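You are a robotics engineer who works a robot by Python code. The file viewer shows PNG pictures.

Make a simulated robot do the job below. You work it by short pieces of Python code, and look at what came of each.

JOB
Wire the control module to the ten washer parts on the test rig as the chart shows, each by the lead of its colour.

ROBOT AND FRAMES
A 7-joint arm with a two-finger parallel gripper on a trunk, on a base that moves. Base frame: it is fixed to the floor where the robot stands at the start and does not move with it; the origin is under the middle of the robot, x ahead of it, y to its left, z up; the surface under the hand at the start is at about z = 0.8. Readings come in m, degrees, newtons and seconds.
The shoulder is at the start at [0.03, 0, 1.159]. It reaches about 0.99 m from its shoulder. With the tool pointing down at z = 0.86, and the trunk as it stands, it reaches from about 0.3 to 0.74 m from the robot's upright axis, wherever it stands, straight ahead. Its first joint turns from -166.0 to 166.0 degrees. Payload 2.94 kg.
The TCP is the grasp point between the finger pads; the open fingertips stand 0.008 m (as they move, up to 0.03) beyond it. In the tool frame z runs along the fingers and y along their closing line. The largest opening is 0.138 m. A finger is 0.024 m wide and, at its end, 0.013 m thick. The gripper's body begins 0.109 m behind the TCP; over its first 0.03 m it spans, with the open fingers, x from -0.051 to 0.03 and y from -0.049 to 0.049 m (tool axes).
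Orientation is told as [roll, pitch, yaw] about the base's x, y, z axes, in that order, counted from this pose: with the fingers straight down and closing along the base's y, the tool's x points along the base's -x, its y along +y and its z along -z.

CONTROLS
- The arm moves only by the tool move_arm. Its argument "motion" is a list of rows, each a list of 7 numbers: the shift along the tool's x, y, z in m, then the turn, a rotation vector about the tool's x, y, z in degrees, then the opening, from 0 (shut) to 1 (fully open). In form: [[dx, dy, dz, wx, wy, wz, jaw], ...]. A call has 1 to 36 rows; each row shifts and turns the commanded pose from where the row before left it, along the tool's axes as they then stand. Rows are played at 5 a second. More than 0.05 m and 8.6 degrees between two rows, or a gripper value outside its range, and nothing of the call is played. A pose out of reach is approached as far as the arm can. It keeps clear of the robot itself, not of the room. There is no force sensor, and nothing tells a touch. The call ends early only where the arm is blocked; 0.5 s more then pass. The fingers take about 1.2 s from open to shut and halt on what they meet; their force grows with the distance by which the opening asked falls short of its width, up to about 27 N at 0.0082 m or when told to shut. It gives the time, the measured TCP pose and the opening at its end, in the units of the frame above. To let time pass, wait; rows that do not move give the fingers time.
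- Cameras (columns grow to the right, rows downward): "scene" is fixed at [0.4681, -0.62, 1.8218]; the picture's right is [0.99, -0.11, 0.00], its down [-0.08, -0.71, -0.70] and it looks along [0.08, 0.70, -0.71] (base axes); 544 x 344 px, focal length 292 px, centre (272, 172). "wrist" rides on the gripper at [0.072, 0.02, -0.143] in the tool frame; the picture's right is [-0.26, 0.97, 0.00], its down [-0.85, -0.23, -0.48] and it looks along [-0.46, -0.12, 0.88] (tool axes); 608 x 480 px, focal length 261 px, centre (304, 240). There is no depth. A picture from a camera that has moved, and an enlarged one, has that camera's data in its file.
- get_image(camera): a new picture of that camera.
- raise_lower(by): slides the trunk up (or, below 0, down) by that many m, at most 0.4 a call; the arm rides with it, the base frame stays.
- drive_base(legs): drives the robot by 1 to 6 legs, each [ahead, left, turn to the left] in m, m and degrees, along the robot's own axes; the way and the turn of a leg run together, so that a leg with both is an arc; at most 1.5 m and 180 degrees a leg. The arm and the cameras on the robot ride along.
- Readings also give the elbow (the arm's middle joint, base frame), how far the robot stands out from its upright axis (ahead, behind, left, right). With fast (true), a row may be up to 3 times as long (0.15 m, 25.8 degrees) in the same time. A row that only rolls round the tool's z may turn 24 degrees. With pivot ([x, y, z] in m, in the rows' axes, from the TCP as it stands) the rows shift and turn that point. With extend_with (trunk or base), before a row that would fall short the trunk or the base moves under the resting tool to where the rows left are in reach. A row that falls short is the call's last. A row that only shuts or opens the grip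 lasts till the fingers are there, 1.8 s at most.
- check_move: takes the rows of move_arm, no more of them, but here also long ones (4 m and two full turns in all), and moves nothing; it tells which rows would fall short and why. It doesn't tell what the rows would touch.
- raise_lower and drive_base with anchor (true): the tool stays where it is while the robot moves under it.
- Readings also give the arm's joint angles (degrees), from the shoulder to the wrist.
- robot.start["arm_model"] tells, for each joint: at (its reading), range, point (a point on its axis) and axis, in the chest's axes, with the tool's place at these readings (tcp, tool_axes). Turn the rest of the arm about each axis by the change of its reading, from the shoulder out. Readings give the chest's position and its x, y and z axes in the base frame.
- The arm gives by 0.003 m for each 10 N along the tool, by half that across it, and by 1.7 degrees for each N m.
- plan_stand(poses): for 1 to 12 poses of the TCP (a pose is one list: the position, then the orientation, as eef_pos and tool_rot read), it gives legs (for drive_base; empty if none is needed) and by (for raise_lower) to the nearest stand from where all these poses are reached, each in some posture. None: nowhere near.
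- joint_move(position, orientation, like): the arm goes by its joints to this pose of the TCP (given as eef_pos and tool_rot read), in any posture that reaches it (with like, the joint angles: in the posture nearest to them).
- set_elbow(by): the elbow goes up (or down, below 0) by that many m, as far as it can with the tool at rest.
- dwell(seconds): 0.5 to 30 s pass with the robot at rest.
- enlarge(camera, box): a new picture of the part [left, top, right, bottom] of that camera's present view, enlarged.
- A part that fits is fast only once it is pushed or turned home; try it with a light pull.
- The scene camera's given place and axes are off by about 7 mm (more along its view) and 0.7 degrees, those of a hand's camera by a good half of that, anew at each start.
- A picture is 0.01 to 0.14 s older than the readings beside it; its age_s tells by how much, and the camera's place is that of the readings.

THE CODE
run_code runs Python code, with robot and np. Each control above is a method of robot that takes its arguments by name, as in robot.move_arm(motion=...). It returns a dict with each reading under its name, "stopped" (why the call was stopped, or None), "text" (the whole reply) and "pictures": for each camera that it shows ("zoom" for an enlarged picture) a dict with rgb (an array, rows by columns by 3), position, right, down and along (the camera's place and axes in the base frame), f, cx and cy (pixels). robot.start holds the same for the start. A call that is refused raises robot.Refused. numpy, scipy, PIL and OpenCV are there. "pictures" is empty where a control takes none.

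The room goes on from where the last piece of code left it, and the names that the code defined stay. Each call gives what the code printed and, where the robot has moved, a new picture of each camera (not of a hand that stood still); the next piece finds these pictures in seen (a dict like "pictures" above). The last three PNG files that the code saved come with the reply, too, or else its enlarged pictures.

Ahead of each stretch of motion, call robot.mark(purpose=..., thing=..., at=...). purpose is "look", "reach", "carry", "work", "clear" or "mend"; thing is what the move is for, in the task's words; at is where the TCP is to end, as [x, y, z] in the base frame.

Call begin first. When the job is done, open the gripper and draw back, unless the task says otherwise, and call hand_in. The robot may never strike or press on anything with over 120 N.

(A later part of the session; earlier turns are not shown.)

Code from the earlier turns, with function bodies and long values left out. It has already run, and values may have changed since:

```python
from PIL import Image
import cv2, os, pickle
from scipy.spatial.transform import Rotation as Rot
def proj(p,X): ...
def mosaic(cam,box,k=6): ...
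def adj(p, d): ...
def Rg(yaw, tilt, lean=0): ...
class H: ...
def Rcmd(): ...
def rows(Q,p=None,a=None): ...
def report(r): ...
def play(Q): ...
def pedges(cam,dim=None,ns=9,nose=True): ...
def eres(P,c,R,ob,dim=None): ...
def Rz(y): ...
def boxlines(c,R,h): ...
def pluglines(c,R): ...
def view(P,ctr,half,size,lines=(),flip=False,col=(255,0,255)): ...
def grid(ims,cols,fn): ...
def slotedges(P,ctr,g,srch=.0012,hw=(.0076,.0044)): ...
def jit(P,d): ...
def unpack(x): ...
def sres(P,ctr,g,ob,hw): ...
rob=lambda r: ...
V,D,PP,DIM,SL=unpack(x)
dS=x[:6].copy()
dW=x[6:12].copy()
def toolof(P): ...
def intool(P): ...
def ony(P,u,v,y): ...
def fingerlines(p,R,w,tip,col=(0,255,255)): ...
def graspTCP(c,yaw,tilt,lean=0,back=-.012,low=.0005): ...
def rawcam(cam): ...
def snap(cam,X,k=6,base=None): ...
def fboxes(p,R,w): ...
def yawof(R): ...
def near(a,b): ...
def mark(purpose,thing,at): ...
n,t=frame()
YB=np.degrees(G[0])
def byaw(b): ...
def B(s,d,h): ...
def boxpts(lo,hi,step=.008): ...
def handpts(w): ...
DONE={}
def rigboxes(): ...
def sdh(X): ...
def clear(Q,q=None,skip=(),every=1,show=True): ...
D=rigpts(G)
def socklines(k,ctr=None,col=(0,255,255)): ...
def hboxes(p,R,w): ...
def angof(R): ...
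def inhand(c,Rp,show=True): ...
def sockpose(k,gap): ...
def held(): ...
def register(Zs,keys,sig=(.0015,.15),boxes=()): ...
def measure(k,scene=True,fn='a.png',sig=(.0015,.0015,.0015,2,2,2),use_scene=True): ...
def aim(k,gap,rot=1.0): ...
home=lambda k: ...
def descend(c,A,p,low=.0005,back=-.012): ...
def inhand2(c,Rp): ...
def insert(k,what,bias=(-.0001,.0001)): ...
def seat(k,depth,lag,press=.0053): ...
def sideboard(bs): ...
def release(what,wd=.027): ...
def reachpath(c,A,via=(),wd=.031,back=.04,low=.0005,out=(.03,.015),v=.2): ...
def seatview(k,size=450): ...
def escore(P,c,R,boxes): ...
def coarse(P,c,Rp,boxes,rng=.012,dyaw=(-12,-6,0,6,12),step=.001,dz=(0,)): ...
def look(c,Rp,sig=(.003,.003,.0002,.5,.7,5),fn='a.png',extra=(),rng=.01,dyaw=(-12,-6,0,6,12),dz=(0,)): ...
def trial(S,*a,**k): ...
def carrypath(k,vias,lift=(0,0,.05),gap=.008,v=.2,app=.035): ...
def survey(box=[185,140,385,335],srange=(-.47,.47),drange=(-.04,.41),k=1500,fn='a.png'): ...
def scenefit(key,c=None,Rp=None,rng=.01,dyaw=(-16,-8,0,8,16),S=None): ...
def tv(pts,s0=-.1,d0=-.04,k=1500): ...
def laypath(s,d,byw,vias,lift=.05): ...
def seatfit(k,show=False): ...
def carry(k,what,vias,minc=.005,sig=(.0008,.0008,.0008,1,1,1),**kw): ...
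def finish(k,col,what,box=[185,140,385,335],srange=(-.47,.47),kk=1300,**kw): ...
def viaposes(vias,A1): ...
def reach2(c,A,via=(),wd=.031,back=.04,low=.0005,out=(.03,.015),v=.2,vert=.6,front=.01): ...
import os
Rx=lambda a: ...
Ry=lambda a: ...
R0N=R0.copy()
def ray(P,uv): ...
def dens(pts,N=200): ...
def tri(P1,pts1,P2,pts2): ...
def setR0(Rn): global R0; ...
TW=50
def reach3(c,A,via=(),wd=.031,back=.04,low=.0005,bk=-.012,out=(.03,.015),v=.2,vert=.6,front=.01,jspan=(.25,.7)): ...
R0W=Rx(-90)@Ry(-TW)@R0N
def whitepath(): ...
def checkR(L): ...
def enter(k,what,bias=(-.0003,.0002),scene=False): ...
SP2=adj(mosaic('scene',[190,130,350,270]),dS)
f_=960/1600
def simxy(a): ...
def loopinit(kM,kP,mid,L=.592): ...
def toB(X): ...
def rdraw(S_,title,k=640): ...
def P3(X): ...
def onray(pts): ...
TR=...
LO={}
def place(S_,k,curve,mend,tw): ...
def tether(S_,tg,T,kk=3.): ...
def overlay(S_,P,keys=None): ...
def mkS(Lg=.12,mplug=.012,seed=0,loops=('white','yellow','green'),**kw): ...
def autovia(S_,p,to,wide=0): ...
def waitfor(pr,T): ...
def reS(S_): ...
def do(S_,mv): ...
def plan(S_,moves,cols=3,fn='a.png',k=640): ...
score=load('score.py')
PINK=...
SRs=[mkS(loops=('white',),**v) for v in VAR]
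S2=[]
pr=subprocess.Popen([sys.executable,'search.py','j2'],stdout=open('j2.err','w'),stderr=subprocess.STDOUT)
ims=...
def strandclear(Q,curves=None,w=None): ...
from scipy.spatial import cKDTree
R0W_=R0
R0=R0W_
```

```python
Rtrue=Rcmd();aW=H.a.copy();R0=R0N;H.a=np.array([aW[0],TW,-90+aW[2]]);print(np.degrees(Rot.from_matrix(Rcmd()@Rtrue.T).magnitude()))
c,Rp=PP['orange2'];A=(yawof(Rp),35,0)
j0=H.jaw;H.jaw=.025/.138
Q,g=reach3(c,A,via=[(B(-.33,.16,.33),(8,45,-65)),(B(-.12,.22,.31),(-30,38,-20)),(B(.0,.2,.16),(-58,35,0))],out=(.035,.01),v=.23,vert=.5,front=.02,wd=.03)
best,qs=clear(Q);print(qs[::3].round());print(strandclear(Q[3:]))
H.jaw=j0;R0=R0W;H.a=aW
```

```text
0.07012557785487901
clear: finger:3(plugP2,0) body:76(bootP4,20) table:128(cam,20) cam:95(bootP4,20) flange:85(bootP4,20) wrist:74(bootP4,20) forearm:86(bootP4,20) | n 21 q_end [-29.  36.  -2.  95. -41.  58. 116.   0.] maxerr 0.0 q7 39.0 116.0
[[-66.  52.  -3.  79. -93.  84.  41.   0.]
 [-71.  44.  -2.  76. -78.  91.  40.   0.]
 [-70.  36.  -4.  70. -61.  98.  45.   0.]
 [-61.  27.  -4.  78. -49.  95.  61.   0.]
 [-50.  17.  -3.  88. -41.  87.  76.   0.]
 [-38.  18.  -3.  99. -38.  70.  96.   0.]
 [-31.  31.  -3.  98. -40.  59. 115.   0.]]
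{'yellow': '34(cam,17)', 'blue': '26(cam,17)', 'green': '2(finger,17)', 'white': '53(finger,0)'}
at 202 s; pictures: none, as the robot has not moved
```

```python
release('white lead plug in COLD VALVE',wd=.025)
aW=H.a.copy();Rtrue=Rcmd();R0=R0N;H.a=np.array([aW[0],TW,-90+aW[2]])
Q,g=reach3(c,A,via=[(B(-.33,.16,.33),(8,45,-65)),(B(-.12,.23,.31),(-30,38,-20)),(B(.0,.21,.17),(-58,35,0))],out=(.035,.01),v=.23,vert=.5,front=.02,wd=.03)
best,qs=clear(Q[1:]);assert len(Q)<=36
rw=rows(Q);rw[0]=[float(u) for u in np.r_[Rtrue.T@(Q[0][0]-H.p),Rot.from_matrix(Rtrue.T@Rg(*Q[0][1])).as_rotvec(degrees=True),Q[0][2]]]
mark('reach','orange lead plug',g);r=robot.move_arm(motion=rw);H.p,H.a,H.jaw=np.array(Q[-1][0]),np.array(Q[-1][1]),float(Q[-1][2]);report(r)
c,Rp,f=look(c,Rp,extra=[seatfit('P2')],rng=.005,dyaw=(-4,0,4))
```

```text
t 203.2 pos [0.5506 0.4465 1.0236] ang [21.4  0.1 -0.4] off mm [ 1.2 -0.   0.3] deg [-63.7  -66.63  39.31] open 0.0254 q [-60.2, 52.4, 5.6, 78.0, -98.6, 87.0, 40.0] chest 1.0277 
clear: finger:19(bootP2,0) body:76(bootP4,20) table:128(cam,20) cam:95(bootP4,20) flange:85(bootP4,20) wrist:74(bootP4,20) forearm:86(bootP4,20) | n 21 q_end [-29.  36.  -2.  95. -41.  58. 116.   0.] maxerr 0.0 q7 39.0 116.0
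t 208.1 pos [0.5672 0.1034 0.8716] ang [-63.8  35.    0. ] off mm [0.1 0.  0.3] deg [ 0.16 -0.1  -0.28] open 0.03 q [-28.9, 36.6, -2.1, 94.4, -41.2, 57.5, 116.8] chest 1.0281 
P2 white right 0.19 up 0.03 out 0.20 [(56, 59)]
plug moved [-1.2  0.4  0.1] h 6.8 [-64.6  -0.1   0.2] [(65, 74)]
at 208 s; pictures: scene, wrist, a.png
```

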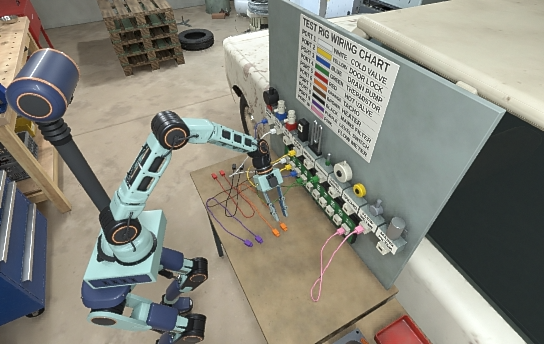

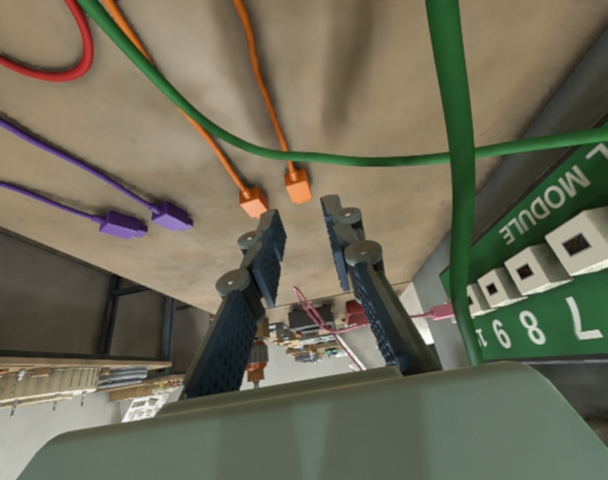

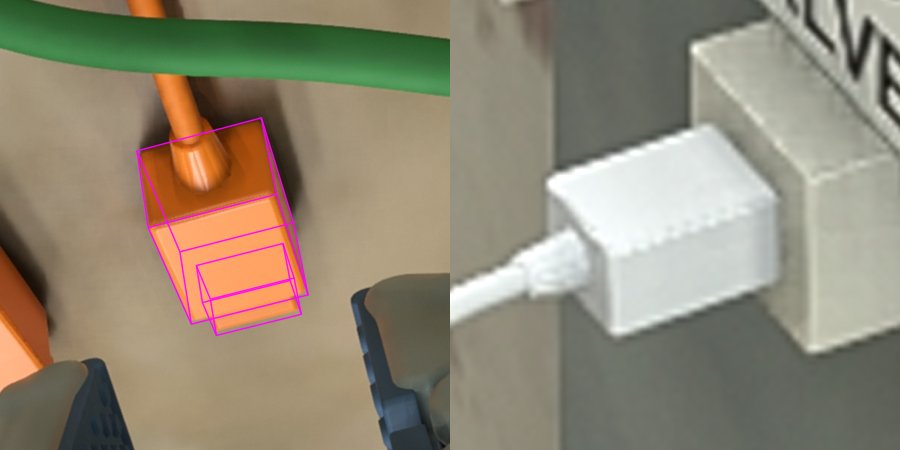

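```python
Wn=adj(seen['wrist'],dW);gp=np.array(TR['green'])[:,:2]*f_
print(P3(tri(Wn,[(85,0),(140,62),(200,120),(280,155),(400,160),(500,148),(600,136)],SP2,gp[:11])).tolist())
print(P3(tri(Wn,[(442,5),(455,90),(462,170),(460,280),(476,355)],SP2,gp[11:])).tolist())
print(sdh(Wn['position'][None]))
SN=adj(mosaic('scene',[215,130,335,250]),dS);im=SN['rgb'].copy();cv2.polylines(im,[proj(SN,toB(LO['green'])).astype(np.int32)],False,(255,0,255),1,cv2.LINE_AA)
Image.fromarray(im).resize((1200,1200),Image.LANCZOS).save('a.png')
```

```text
[[-0.11, 0.19, 0.061, 0.0], [-0.094, 0.189, 0.057, 0.0], [-0.072, 0.181, 0.057, 0.0], [-0.05, 0.156, 0.061, 0.0], [-0.048, 0.108, 0.076, 0.0], [-0.058, 0.079, 0.088, 0.0], [-0.067, 0.06, 0.098, 0.0]]
[[-0.114, 0.125, 0.107, 0.0], [-0.104, 0.121, 0.11, 0.0], [-0.092, 0.118, 0.117, 0.0], [-0.07, 0.116, 0.132, 0.0], [-0.042, 0.108, 0.149, 0.0]]
[[-0.1334  0.1471  0.1463]]
at 208 s; pictures: a.png
```

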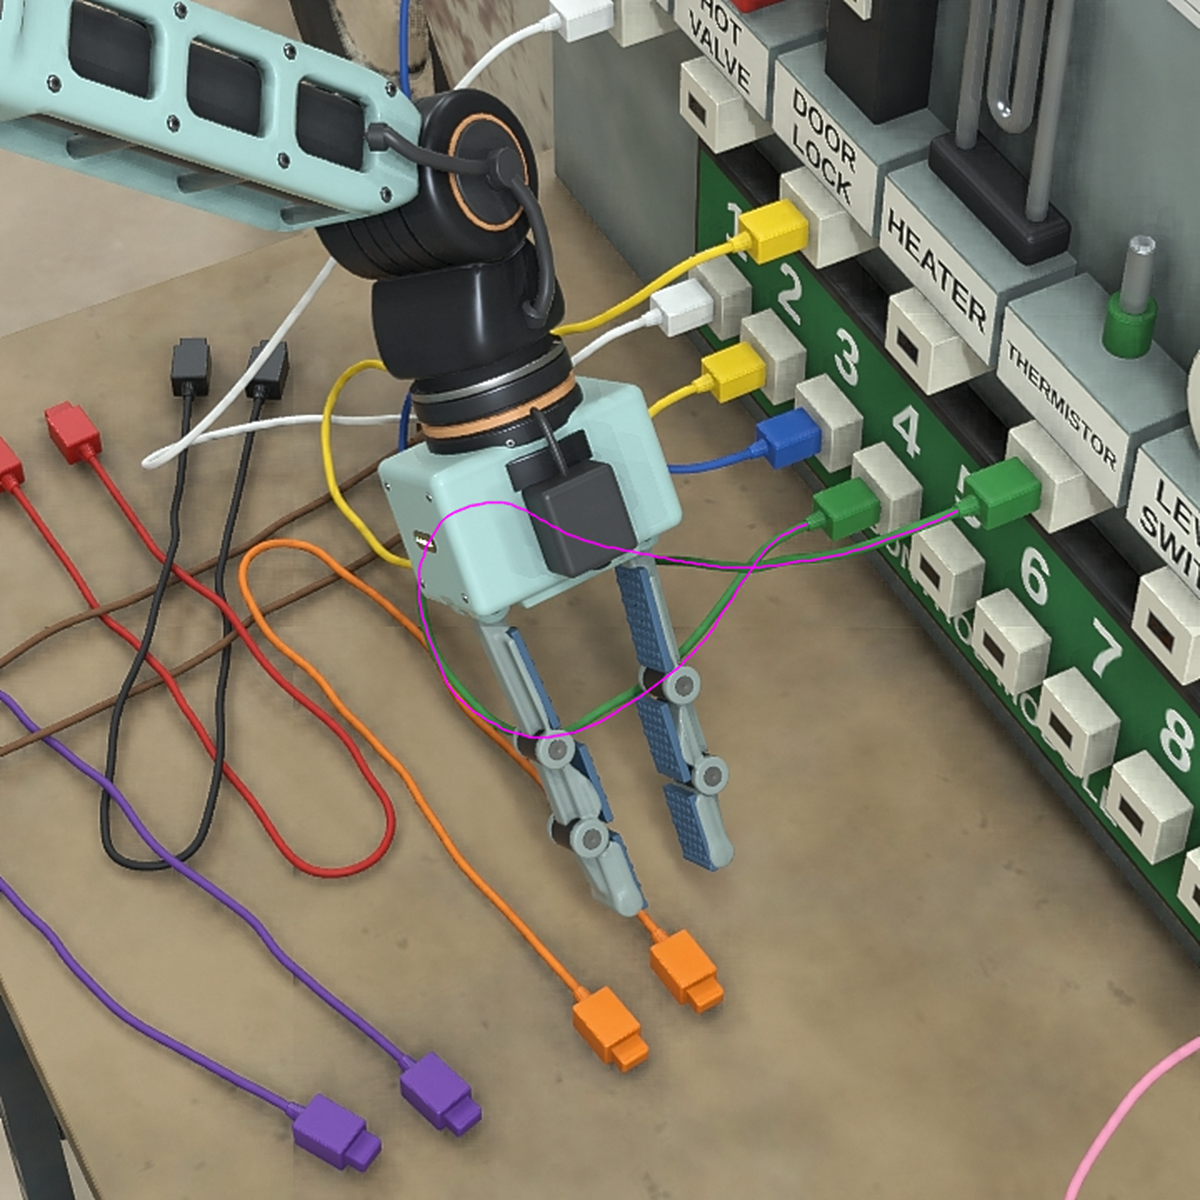

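```python
LO['green']=simxy(dens([(-.072,.031,.1045),(-.067,.06,.098),(-.058,.079,.088),(-.048,.108,.076),(-.05,.156,.061),(-.072,.181,.057),(-.11,.19,.061),(-.15,.175,.07),(-.173,.146,.079),(-.154,.128,.085),(-.114,.125,.107),(-.07,.116,.132),(-.042,.108,.149),(.0,.092,.185),(.03,.068,.212),(.042,.041,.2245)],150))
A=(yawof(Rp),35,0);descend(c,A,H.lp,low=.0005);inhand2(c,Rp)
assert .0165<H.r['opening']<.0195
e,ea=carry('M6','orange lead plug to port 6',[(.05,.12,.095,.6)],lift=(.01,0,.05))
```

```text
t 210.2 pos [0.5715 0.0925 0.8337] ang [-64.6  35.    0. ] off mm [ 0.4 -0.8  0.2] deg [ 0.16 -0.11 -0.08] open 0.0179 q [-28.6, 40.3, -3.4, 95.2, -42.4, 53.4, 119.3] chest 1.0281 
in hand [-1.1 -0.1 31.6] prior [-1.4  0.4 31.8] yaw,tilt,lean [ 0.3 34.6 -0.9] [(21, 72)]
clear: finger:22(M5,15) body:33(bootP6,15) table:99(cam,0) cam:93(bootM3,0) flange:84(bootP4,0) wrist:67(bootP4,0) forearm:72(bootP4,0) | n 16 q_end [ -1.  28.  10.  98.   6.  21. -18.   0.] maxerr 0.0 q7 -18.0 119.0
t 213.8 pos [0.6728 0.1304 0.9314] ang [21.5 34.6 -0.9] off mm [ 1.5 -0.4  0.8] deg [ 0.06 -0.03 -0.09] open 0.0186 q [18.9, 32.8, 37.3, 97.5, -31.7, 23.2, 11.8] chest 1.0278 
wrist reg [ 0.8  -0.07 -0.79  0.03 -0.01  0.02] {'M8': 24, 'M9': 24}
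scene reg [ 0.01 -0.03 -0.03] {'M6': 15, 'M5': 10, 'M7': 16, 'M8': 16}
nose: right -0.08 up 0.71 gap 8.05 mm; yaw,pitch,roll [-0.1 -0.9 -0.3] [(37, 73), (18, 79)] hand [-0.8 -0.2 32.1] moved [ 0.3 -0.1  0.5] [ 0.5 33.9 -0.4] off [-0.4 -1.1  1.2]
at 214 s; pictures: scene, wrist, a.png
```

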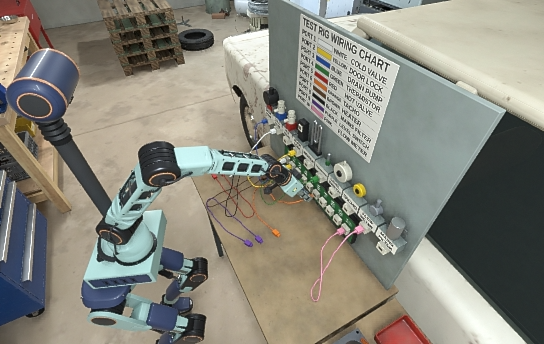

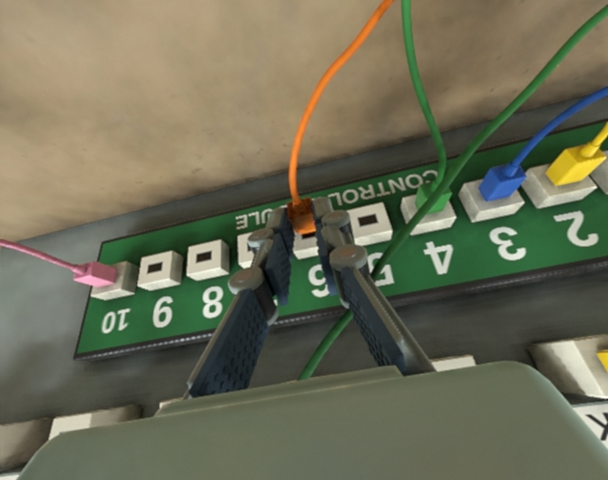

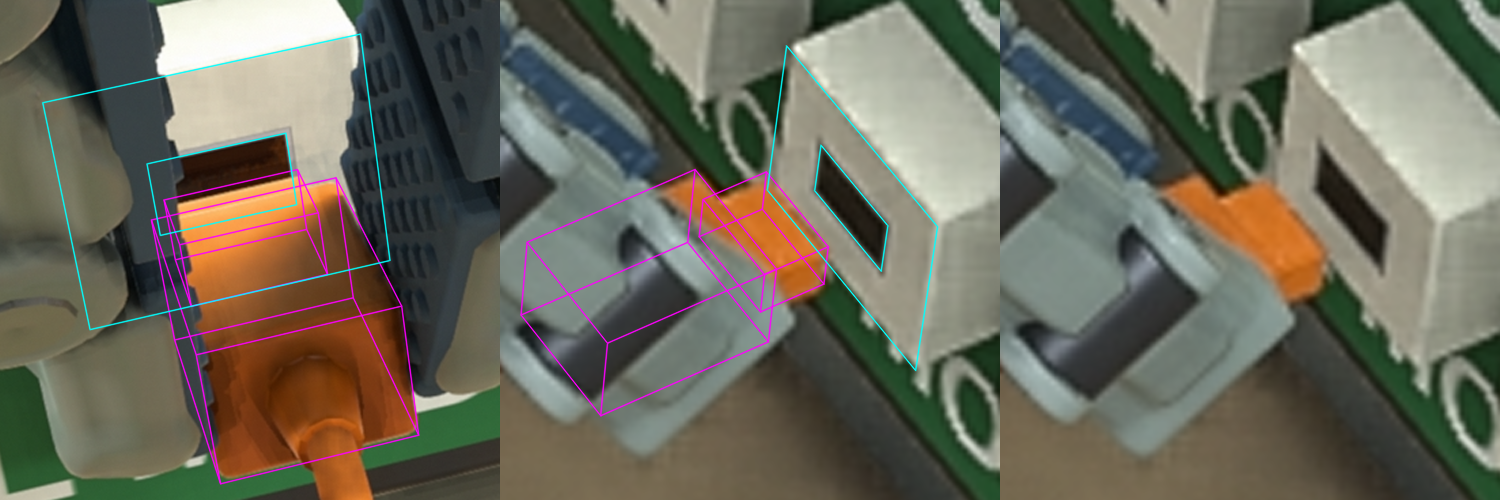

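```python
def finish2(k,col,what,bias=(-.0002,.0003),scene=False):
    dep,lag=enter(k,what,bias=bias,scene=scene)
    cz=(Rcmd()[:,2]@n)**2;d=seat(k,dep,lag,press=.0066*(1+.6*((.15+.15*cz)/.1875-1)))
    os.remove('b.png');DONE[k]=col;return d
finish2('M6','orange','orange lead plug into port 6')
a=np.array(Image.open('a.png'));Image.fromarray(a).save('b.png')
im=survey(k=1500,srange=(-.47,.4))
```

```text
t 215.4 pos [0.6857 0.1354 0.9314] ang [21.6 34.1 -0.6] off mm [-2.7  0.1  1.4] deg [ 0.03  0.07 -0.  ] open 0.0186 q [17.7, 34.8, 37.3, 93.9, -31.5, 26.0, 11.1] chest 1.0286 
wrist reg [-0.48  0.51  0.06 -0.07 -0.06  0.08] {'M5': 20, 'M8': 24, 'M9': 24}
nose: right -0.25 up 0.36 gap -3.57 mm; yaw,pitch,roll [ 0.  -0.  -0.4] [(27, 73)] hand [-0.9 -0.2 32.2] moved [-0.  0.  0.] [ 0.3 33.8 -0.2] off [-2.2 -1.7  1.5]
  lag 1.9
t 217.2 pos [0.688  0.1363 0.9314] ang [21.6 34.1 -0.6] off mm [1.2 1.  0.2] deg [ 0.03 -0.15 -0.06] open 0.018 q [18.2, 35.7, 38.4, 93.2, -33.7, 26.0, 12.6] chest 1.0288 
wrist reg [ 0.76 -0.98 -0.24 -0.06 -0.06  0.08] {'M5': 19, 'M8': 24, 'M9': 24}
scene reg [-0.01 -0.04 -0.02] {'M7': 16, 'M8': 16}
nose: right 0.05 up 0.22 gap -9.48 mm; yaw,pitch,roll [ 0.1 -0.3 -0.7] [(25, 73)] hand [-0.9 -0.3 32.2] moved [ 0.  -0.1  0.1] [ 0.2 33.9  0.1] off [ 0.9 -0.7  1.1]
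  pull lag -1.4
at 217 s; pictures: scene, wrist, b.png, a.png
```

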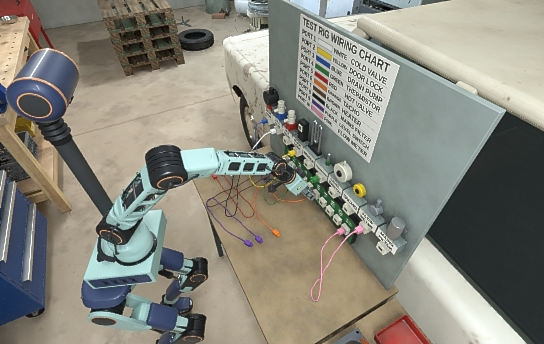

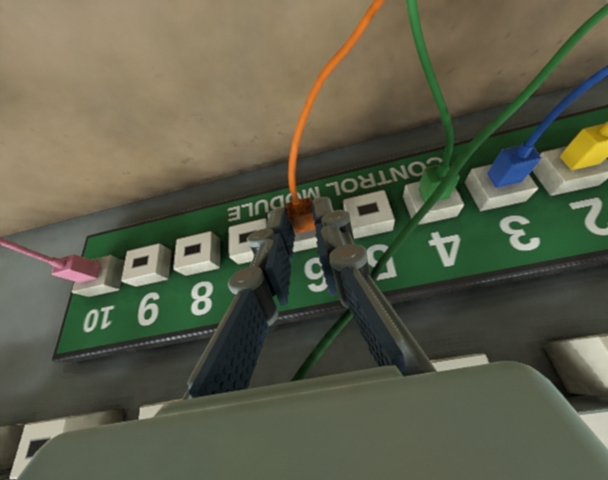

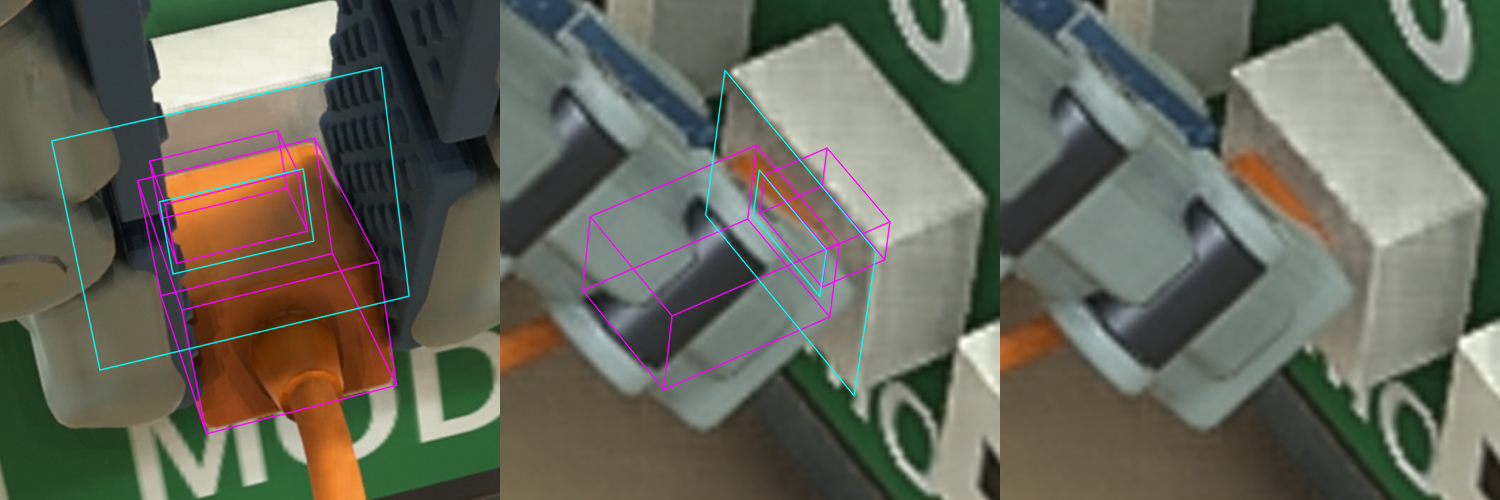

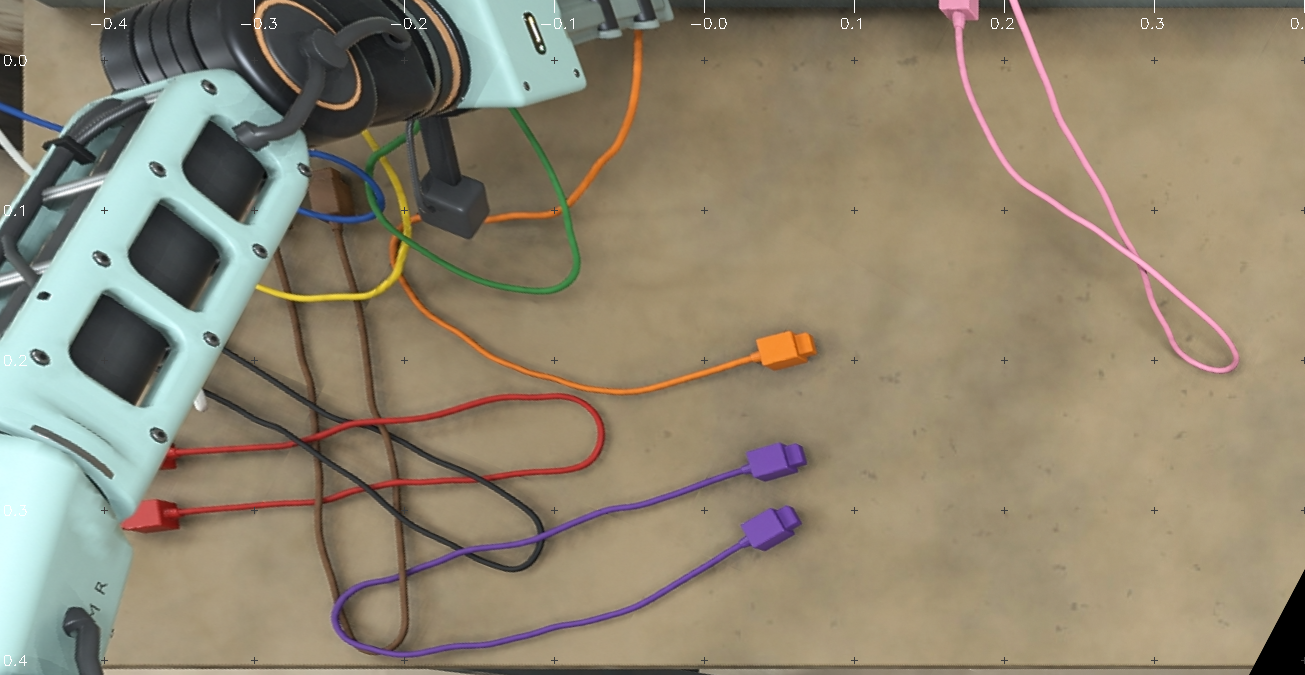

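```python
_=scenefit('orange1',dyaw=(0,6,12,18))
c,Rp=PP['orange1'];A=(yawof(Rp),30,0)
release('orange lead plug in port 6')
Q,g=reach3(c,A,via=[(B(.03,.14,.15),(-10,32,0))],v=.2,vert=.3,front=0)
best,qs=clear(Q[1:]);print(strandclear(Q[3:],{'green':toB(LO['green'])}))
mark('reach','orange lead free plug',g);play(Q)
c,Rp,f=look(c,Rp,extra=[seatfit('M6')],rng=.005,dyaw=(-4,0,4))
```

```text
orange1 sd [0.053 0.195] yaw 14 moved [ 0.2 -1.7 -0. ] [(82, 100)]
t 217.9 pos [0.6888 0.1366 0.9314] ang [21.6 34.1 -0.6] off mm [0.2 0.5 0.2] deg [ 0.14 -0.21 -0.  ] open 0.0269 q [18.2, 35.7, 38.4, 93.2, -33.7, 25.9, 12.6] chest 1.0289 
clear: finger:19(bootM6,0) body:53(bootP6,0) table:141(cam,12) cam:130(bootP6,0) flange:122(bootP6,0) wrist:135(bootP6,0) forearm:150(bootP4,12) | n 13 q_end [-26.  27.  -2. 109. -42.  46. 109.   0.] maxerr 0.0 q7 -13.0 109.0
{'green': '2(finger,0)'}
t 221.1 pos [0.5287 0.0749 0.8713] ang [-55.  30.   0.] off mm [ 0.6  0.7 -0.3] deg [-0.25 -0.17 -0.23] open 0.0303 q [-16.9, 27.2, 8.7, 109.2, -47.5, 48.8, 113.4] chest 1.029 
M6 orange right -0.02 up -0.01 out -0.02 [(57, 60)]
plug moved [ 0.8 -0.8  0.1] h 6.8 [-54.3  -0.4   0.4] [(60, 76)]
at 221 s; pictures: scene, wrist, a.png
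```

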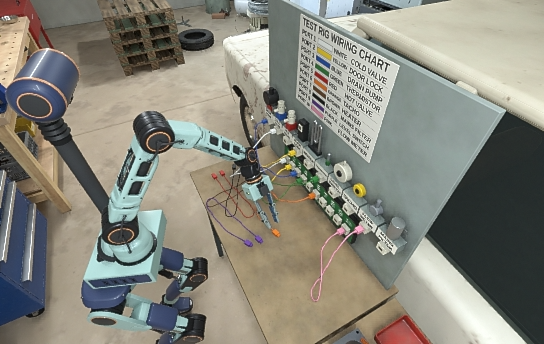

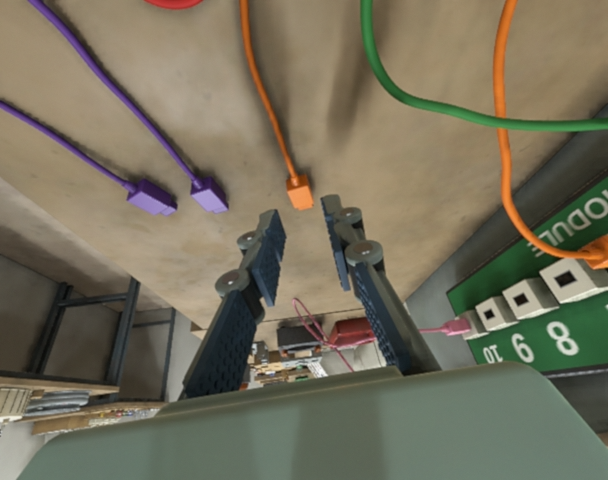

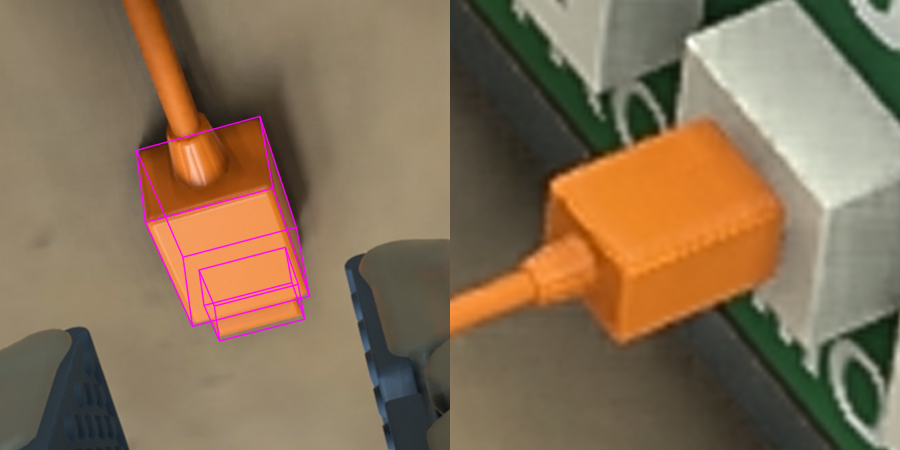

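```python
A=(yawof(Rp),30,0);descend(c,A,H.lp,low=.0005);inhand2(c,Rp)
assert .0165<H.r['opening']<.0195
e,ea=carry('P8','orange lead plug to TACHO',[(.16,.16,.12,.55),(.2,.1,.21,.9)],lift=(.015,0,.04))
```

```text
t 223.2 pos [0.5362 0.0618 0.8331] ang [-54.3  30.    0. ] off mm [ 1.3 -0.2  0.8] deg [-0.16 -0.12 -0.3 ] open 0.0181 q [-17.0, 31.3, 6.3, 110.1, -51.3, 43.8, 116.5] chest 1.0289 
in hand [-1.4 -0.2 30.6] prior [-1.3  0.4 30.6] yaw,tilt,lean [-0.5 29.8 -0.6] [(29, 73)]
clear: finger:34(labels,14) body:69(parts,14) table:111(cam,0) cam:160(bootM4,0) flange:115(parts,14) wrist:127(parts,14) forearm:142(bootP4,0) | n 15 q_end [  9.  34.   1.  64.  16.  56. -36.   0.] maxerr 0.0 q7 -36.0 112.0
t 226.7 pos [ 0.733  -0.0453  1.0517] ang [20.7 29.8 -0.6] off mm [1.  0.9 2.3] deg [-0.05 -0.27 -0.18] open 0.0181 q [31.8, 39.7, 42.5, 64.4, -17.7, 55.7, -17.5] chest 1.0284 
wrist reg [-0.3   0.98 -0.27  0.01 -0.11  0.03] {'P7': 24, 'M9': 24, 'M8': 24, 'P10': 24}
scene reg [0.01 0.02 0.04] {'P8': 19, 'M9': 18}
nose: right -0.60 up 1.69 gap 8.42 mm; yaw,pitch,roll [-0.5 -0.7 -0.2] [(30, 74), (9, 79)] hand [-0.8 -0.1 30.1] moved [ 0.6  0.1 -0.5] [-0.3 29.2 -0.5] off [-0.3 -0.3  1.5]
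at 227 s; pictures: scene, wrist, a.png
```

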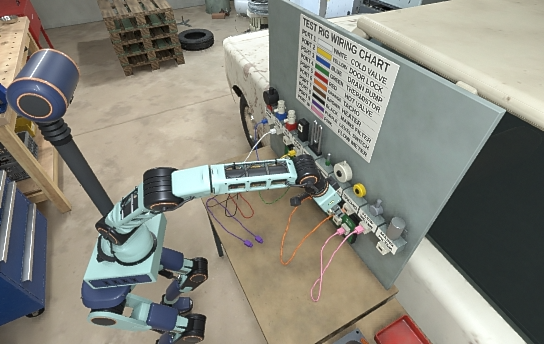

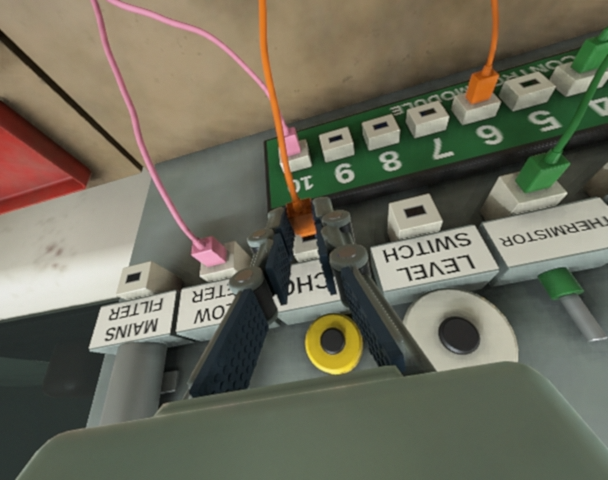

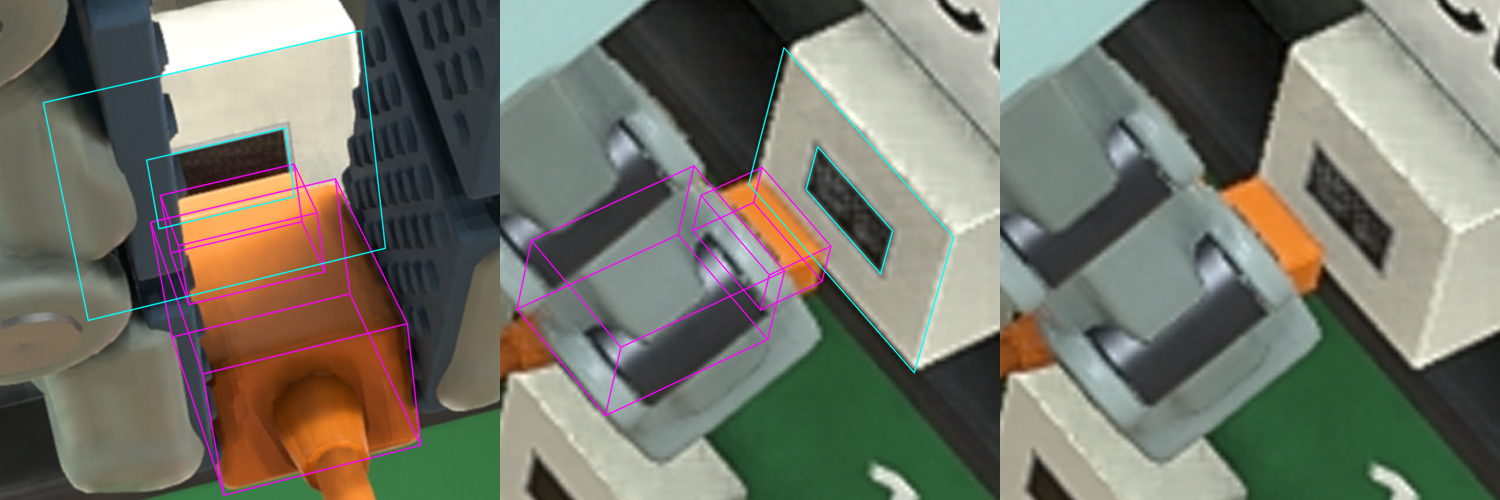

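```python
finish2('P8','orange','orange lead plug into TACHO',bias=(-.0002,.0004))
a=np.array(Image.open('a.png'));Image.fromarray(a).save('b.png')
im=survey(k=1500,srange=(-.47,.4))
```

```text
t 228.0 pos [ 0.7465 -0.0408  1.0507] ang [21.1 29.3 -0.4] off mm [-2.8 -0.6  2.1] deg [-0.07  0.04 -0.2 ] open 0.0181 q [29.2, 42.3, 41.7, 59.4, -18.5, 58.7, -17.7] chest 1.0287 
wrist reg [ 0.32 -0.71 -0.29 -0.01 -0.02  0.  ] {'P7': 24, 'M9': 24, 'M8': 24, 'P10': 24}
nose: right 0.04 up 0.49 gap -1.65 mm; yaw,pitch,roll [-0.  -0.  -0.1] [(31, 74)] hand [-0.8 -0.1 30. ] moved [ 0. -0. -0.] [-0.3 29.2 -0.3] off [-3.6 -2.   1.7]
  lag 3.7
t 229.7 pos [ 0.7489 -0.0399  1.0507] ang [21.1 29.3 -0.4] off mm [1.2 0.3 1. ] deg [ 0.15 -0.52 -0.  ] open 0.0181 q [28.7, 42.8, 41.5, 58.6, -18.4, 58.3, -17.9] chest 1.0285 
wrist reg [-0.32  1.18  0.11 -0.03  0.07  0.04] {'P7': 24, 'M9': 24, 'M8': 24, 'P10': 24}
scene reg [ 0.01 -0.01 -0.01] {'M9': 18}
nose: right -0.29 up 0.48 gap -8.91 mm; yaw,pitch,roll [ 0.  -0.6 -0.2] [(26, 74)] hand [-0.8 -0.1 30. ] moved [-0. -0.  0.] [-0.2 29.2 -0.2] off [ 0.5 -0.1  1.4]
  pull lag -0.8
at 230 s; pictures: scene, wrist, b.png, a.png
```

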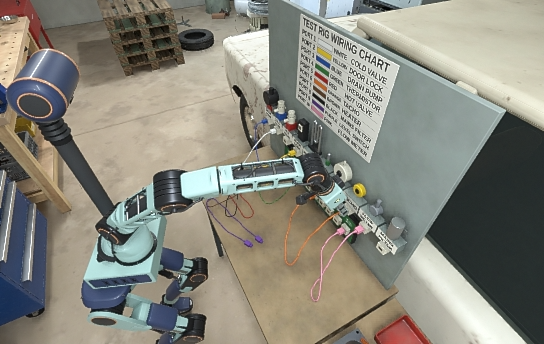

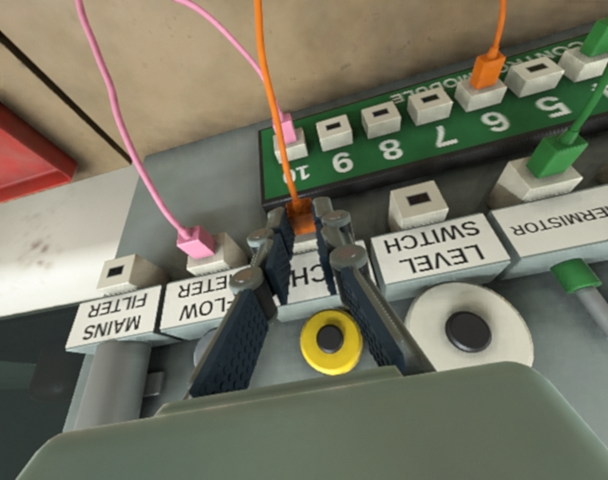

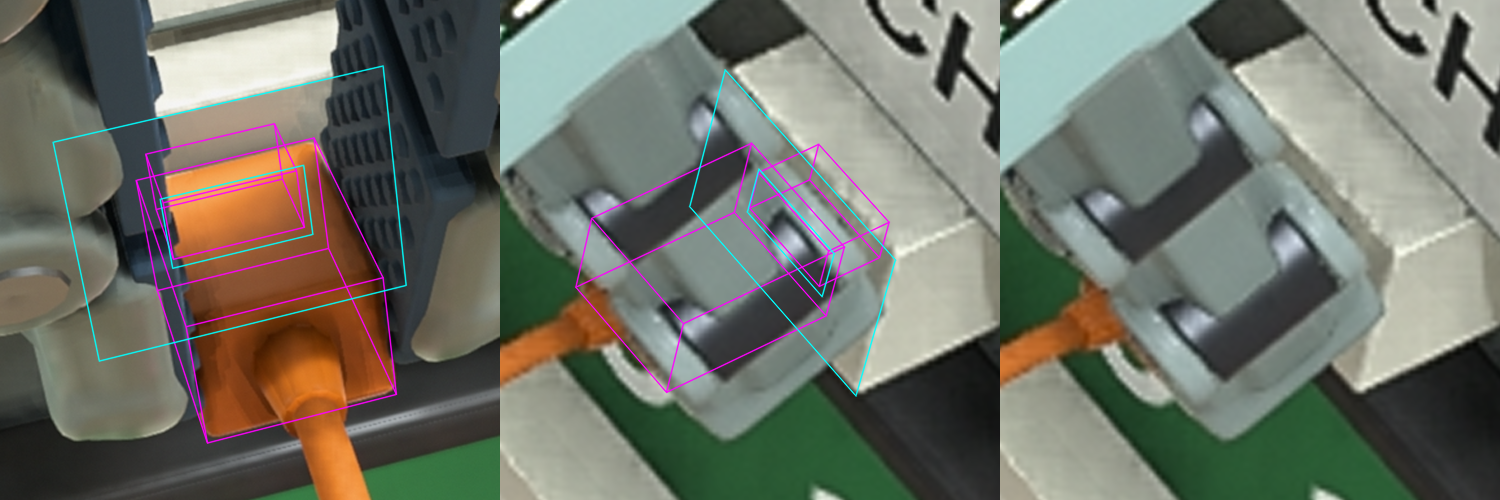

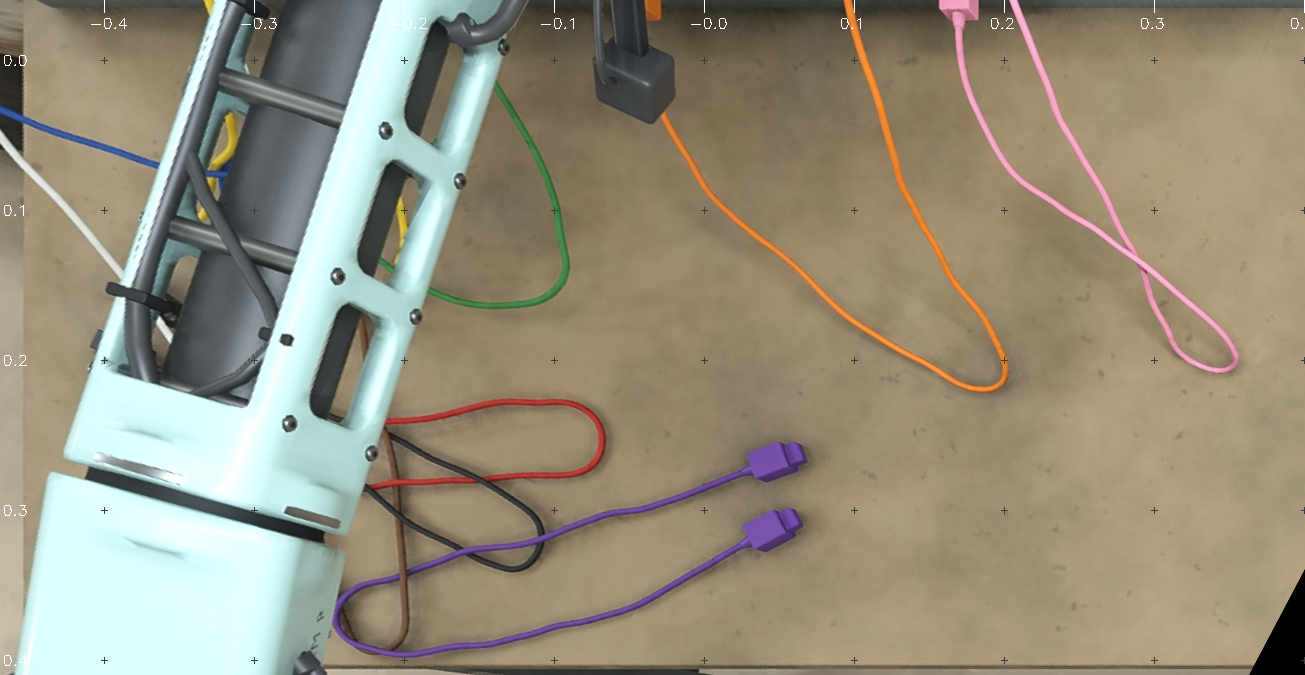

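```python
STATIC=[LO['blue'],LO['green'],LO['yellow'],PINK]
S2=[reS(s) for s in S2]
def plan(S_,moves,cols=3,fn='a.png',k=640):
    S_=reS(S_);ims=[];Ss=[]
    for mv in moves:
        if mv[0]=='drag' and len(mv)==4 and not isinstance(mv[1],str): mv=('drag','brown',mv[1],score.dragW(S_,'brown',*mv[1:]))
        c_=' grip %.1f'%score.strandcost(S_,mv[1],mv[2],STATIC) if mv[0]=='drag' else ' pick %.1f sock %.1f'%(score.pickcost(S_,mv[0],mv[1] if isinstance(mv[1],str) else 'P',STATIC),score.sockcost(S_,mv[0],mv[1],STATIC) if isinstance(mv[1],str) else 0)
        T,nm=do(S_,mv);ims.append(rdraw(S_,f'{nm} T{T:.2f}'+c_,k=k));Ss.append(reS(S_))
    if fn: grid(ims,cols,fn)
    return Ss,ims
_=plan(S2[0],[('purple2','M'),('drag',14,.22,.16),('red2','M'),('red1','P'),('brown2','M'),('brown1','P'),('black2','M'),('black1','P'),('purple1','P')],fn='a.png')
_=plan(S2[0],[('black1','M'),('purple2','M'),('drag',14,.22,.16),('red2','M'),('red1','P'),('brown2','M'),('brown1','P'),('black2','P'),('purple1','P')],fn='b.png')
_=plan(S2[0],[('black1','P'),('drag',17,.1,.05),('red2','M'),('red1','P'),('black2','M'),('brown2','M'),('brown1','P'),('purple2','M'),('purple1','P')],fn='c.png')
```

```text
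at 230 s; pictures: a.png, b.png, c.png
```

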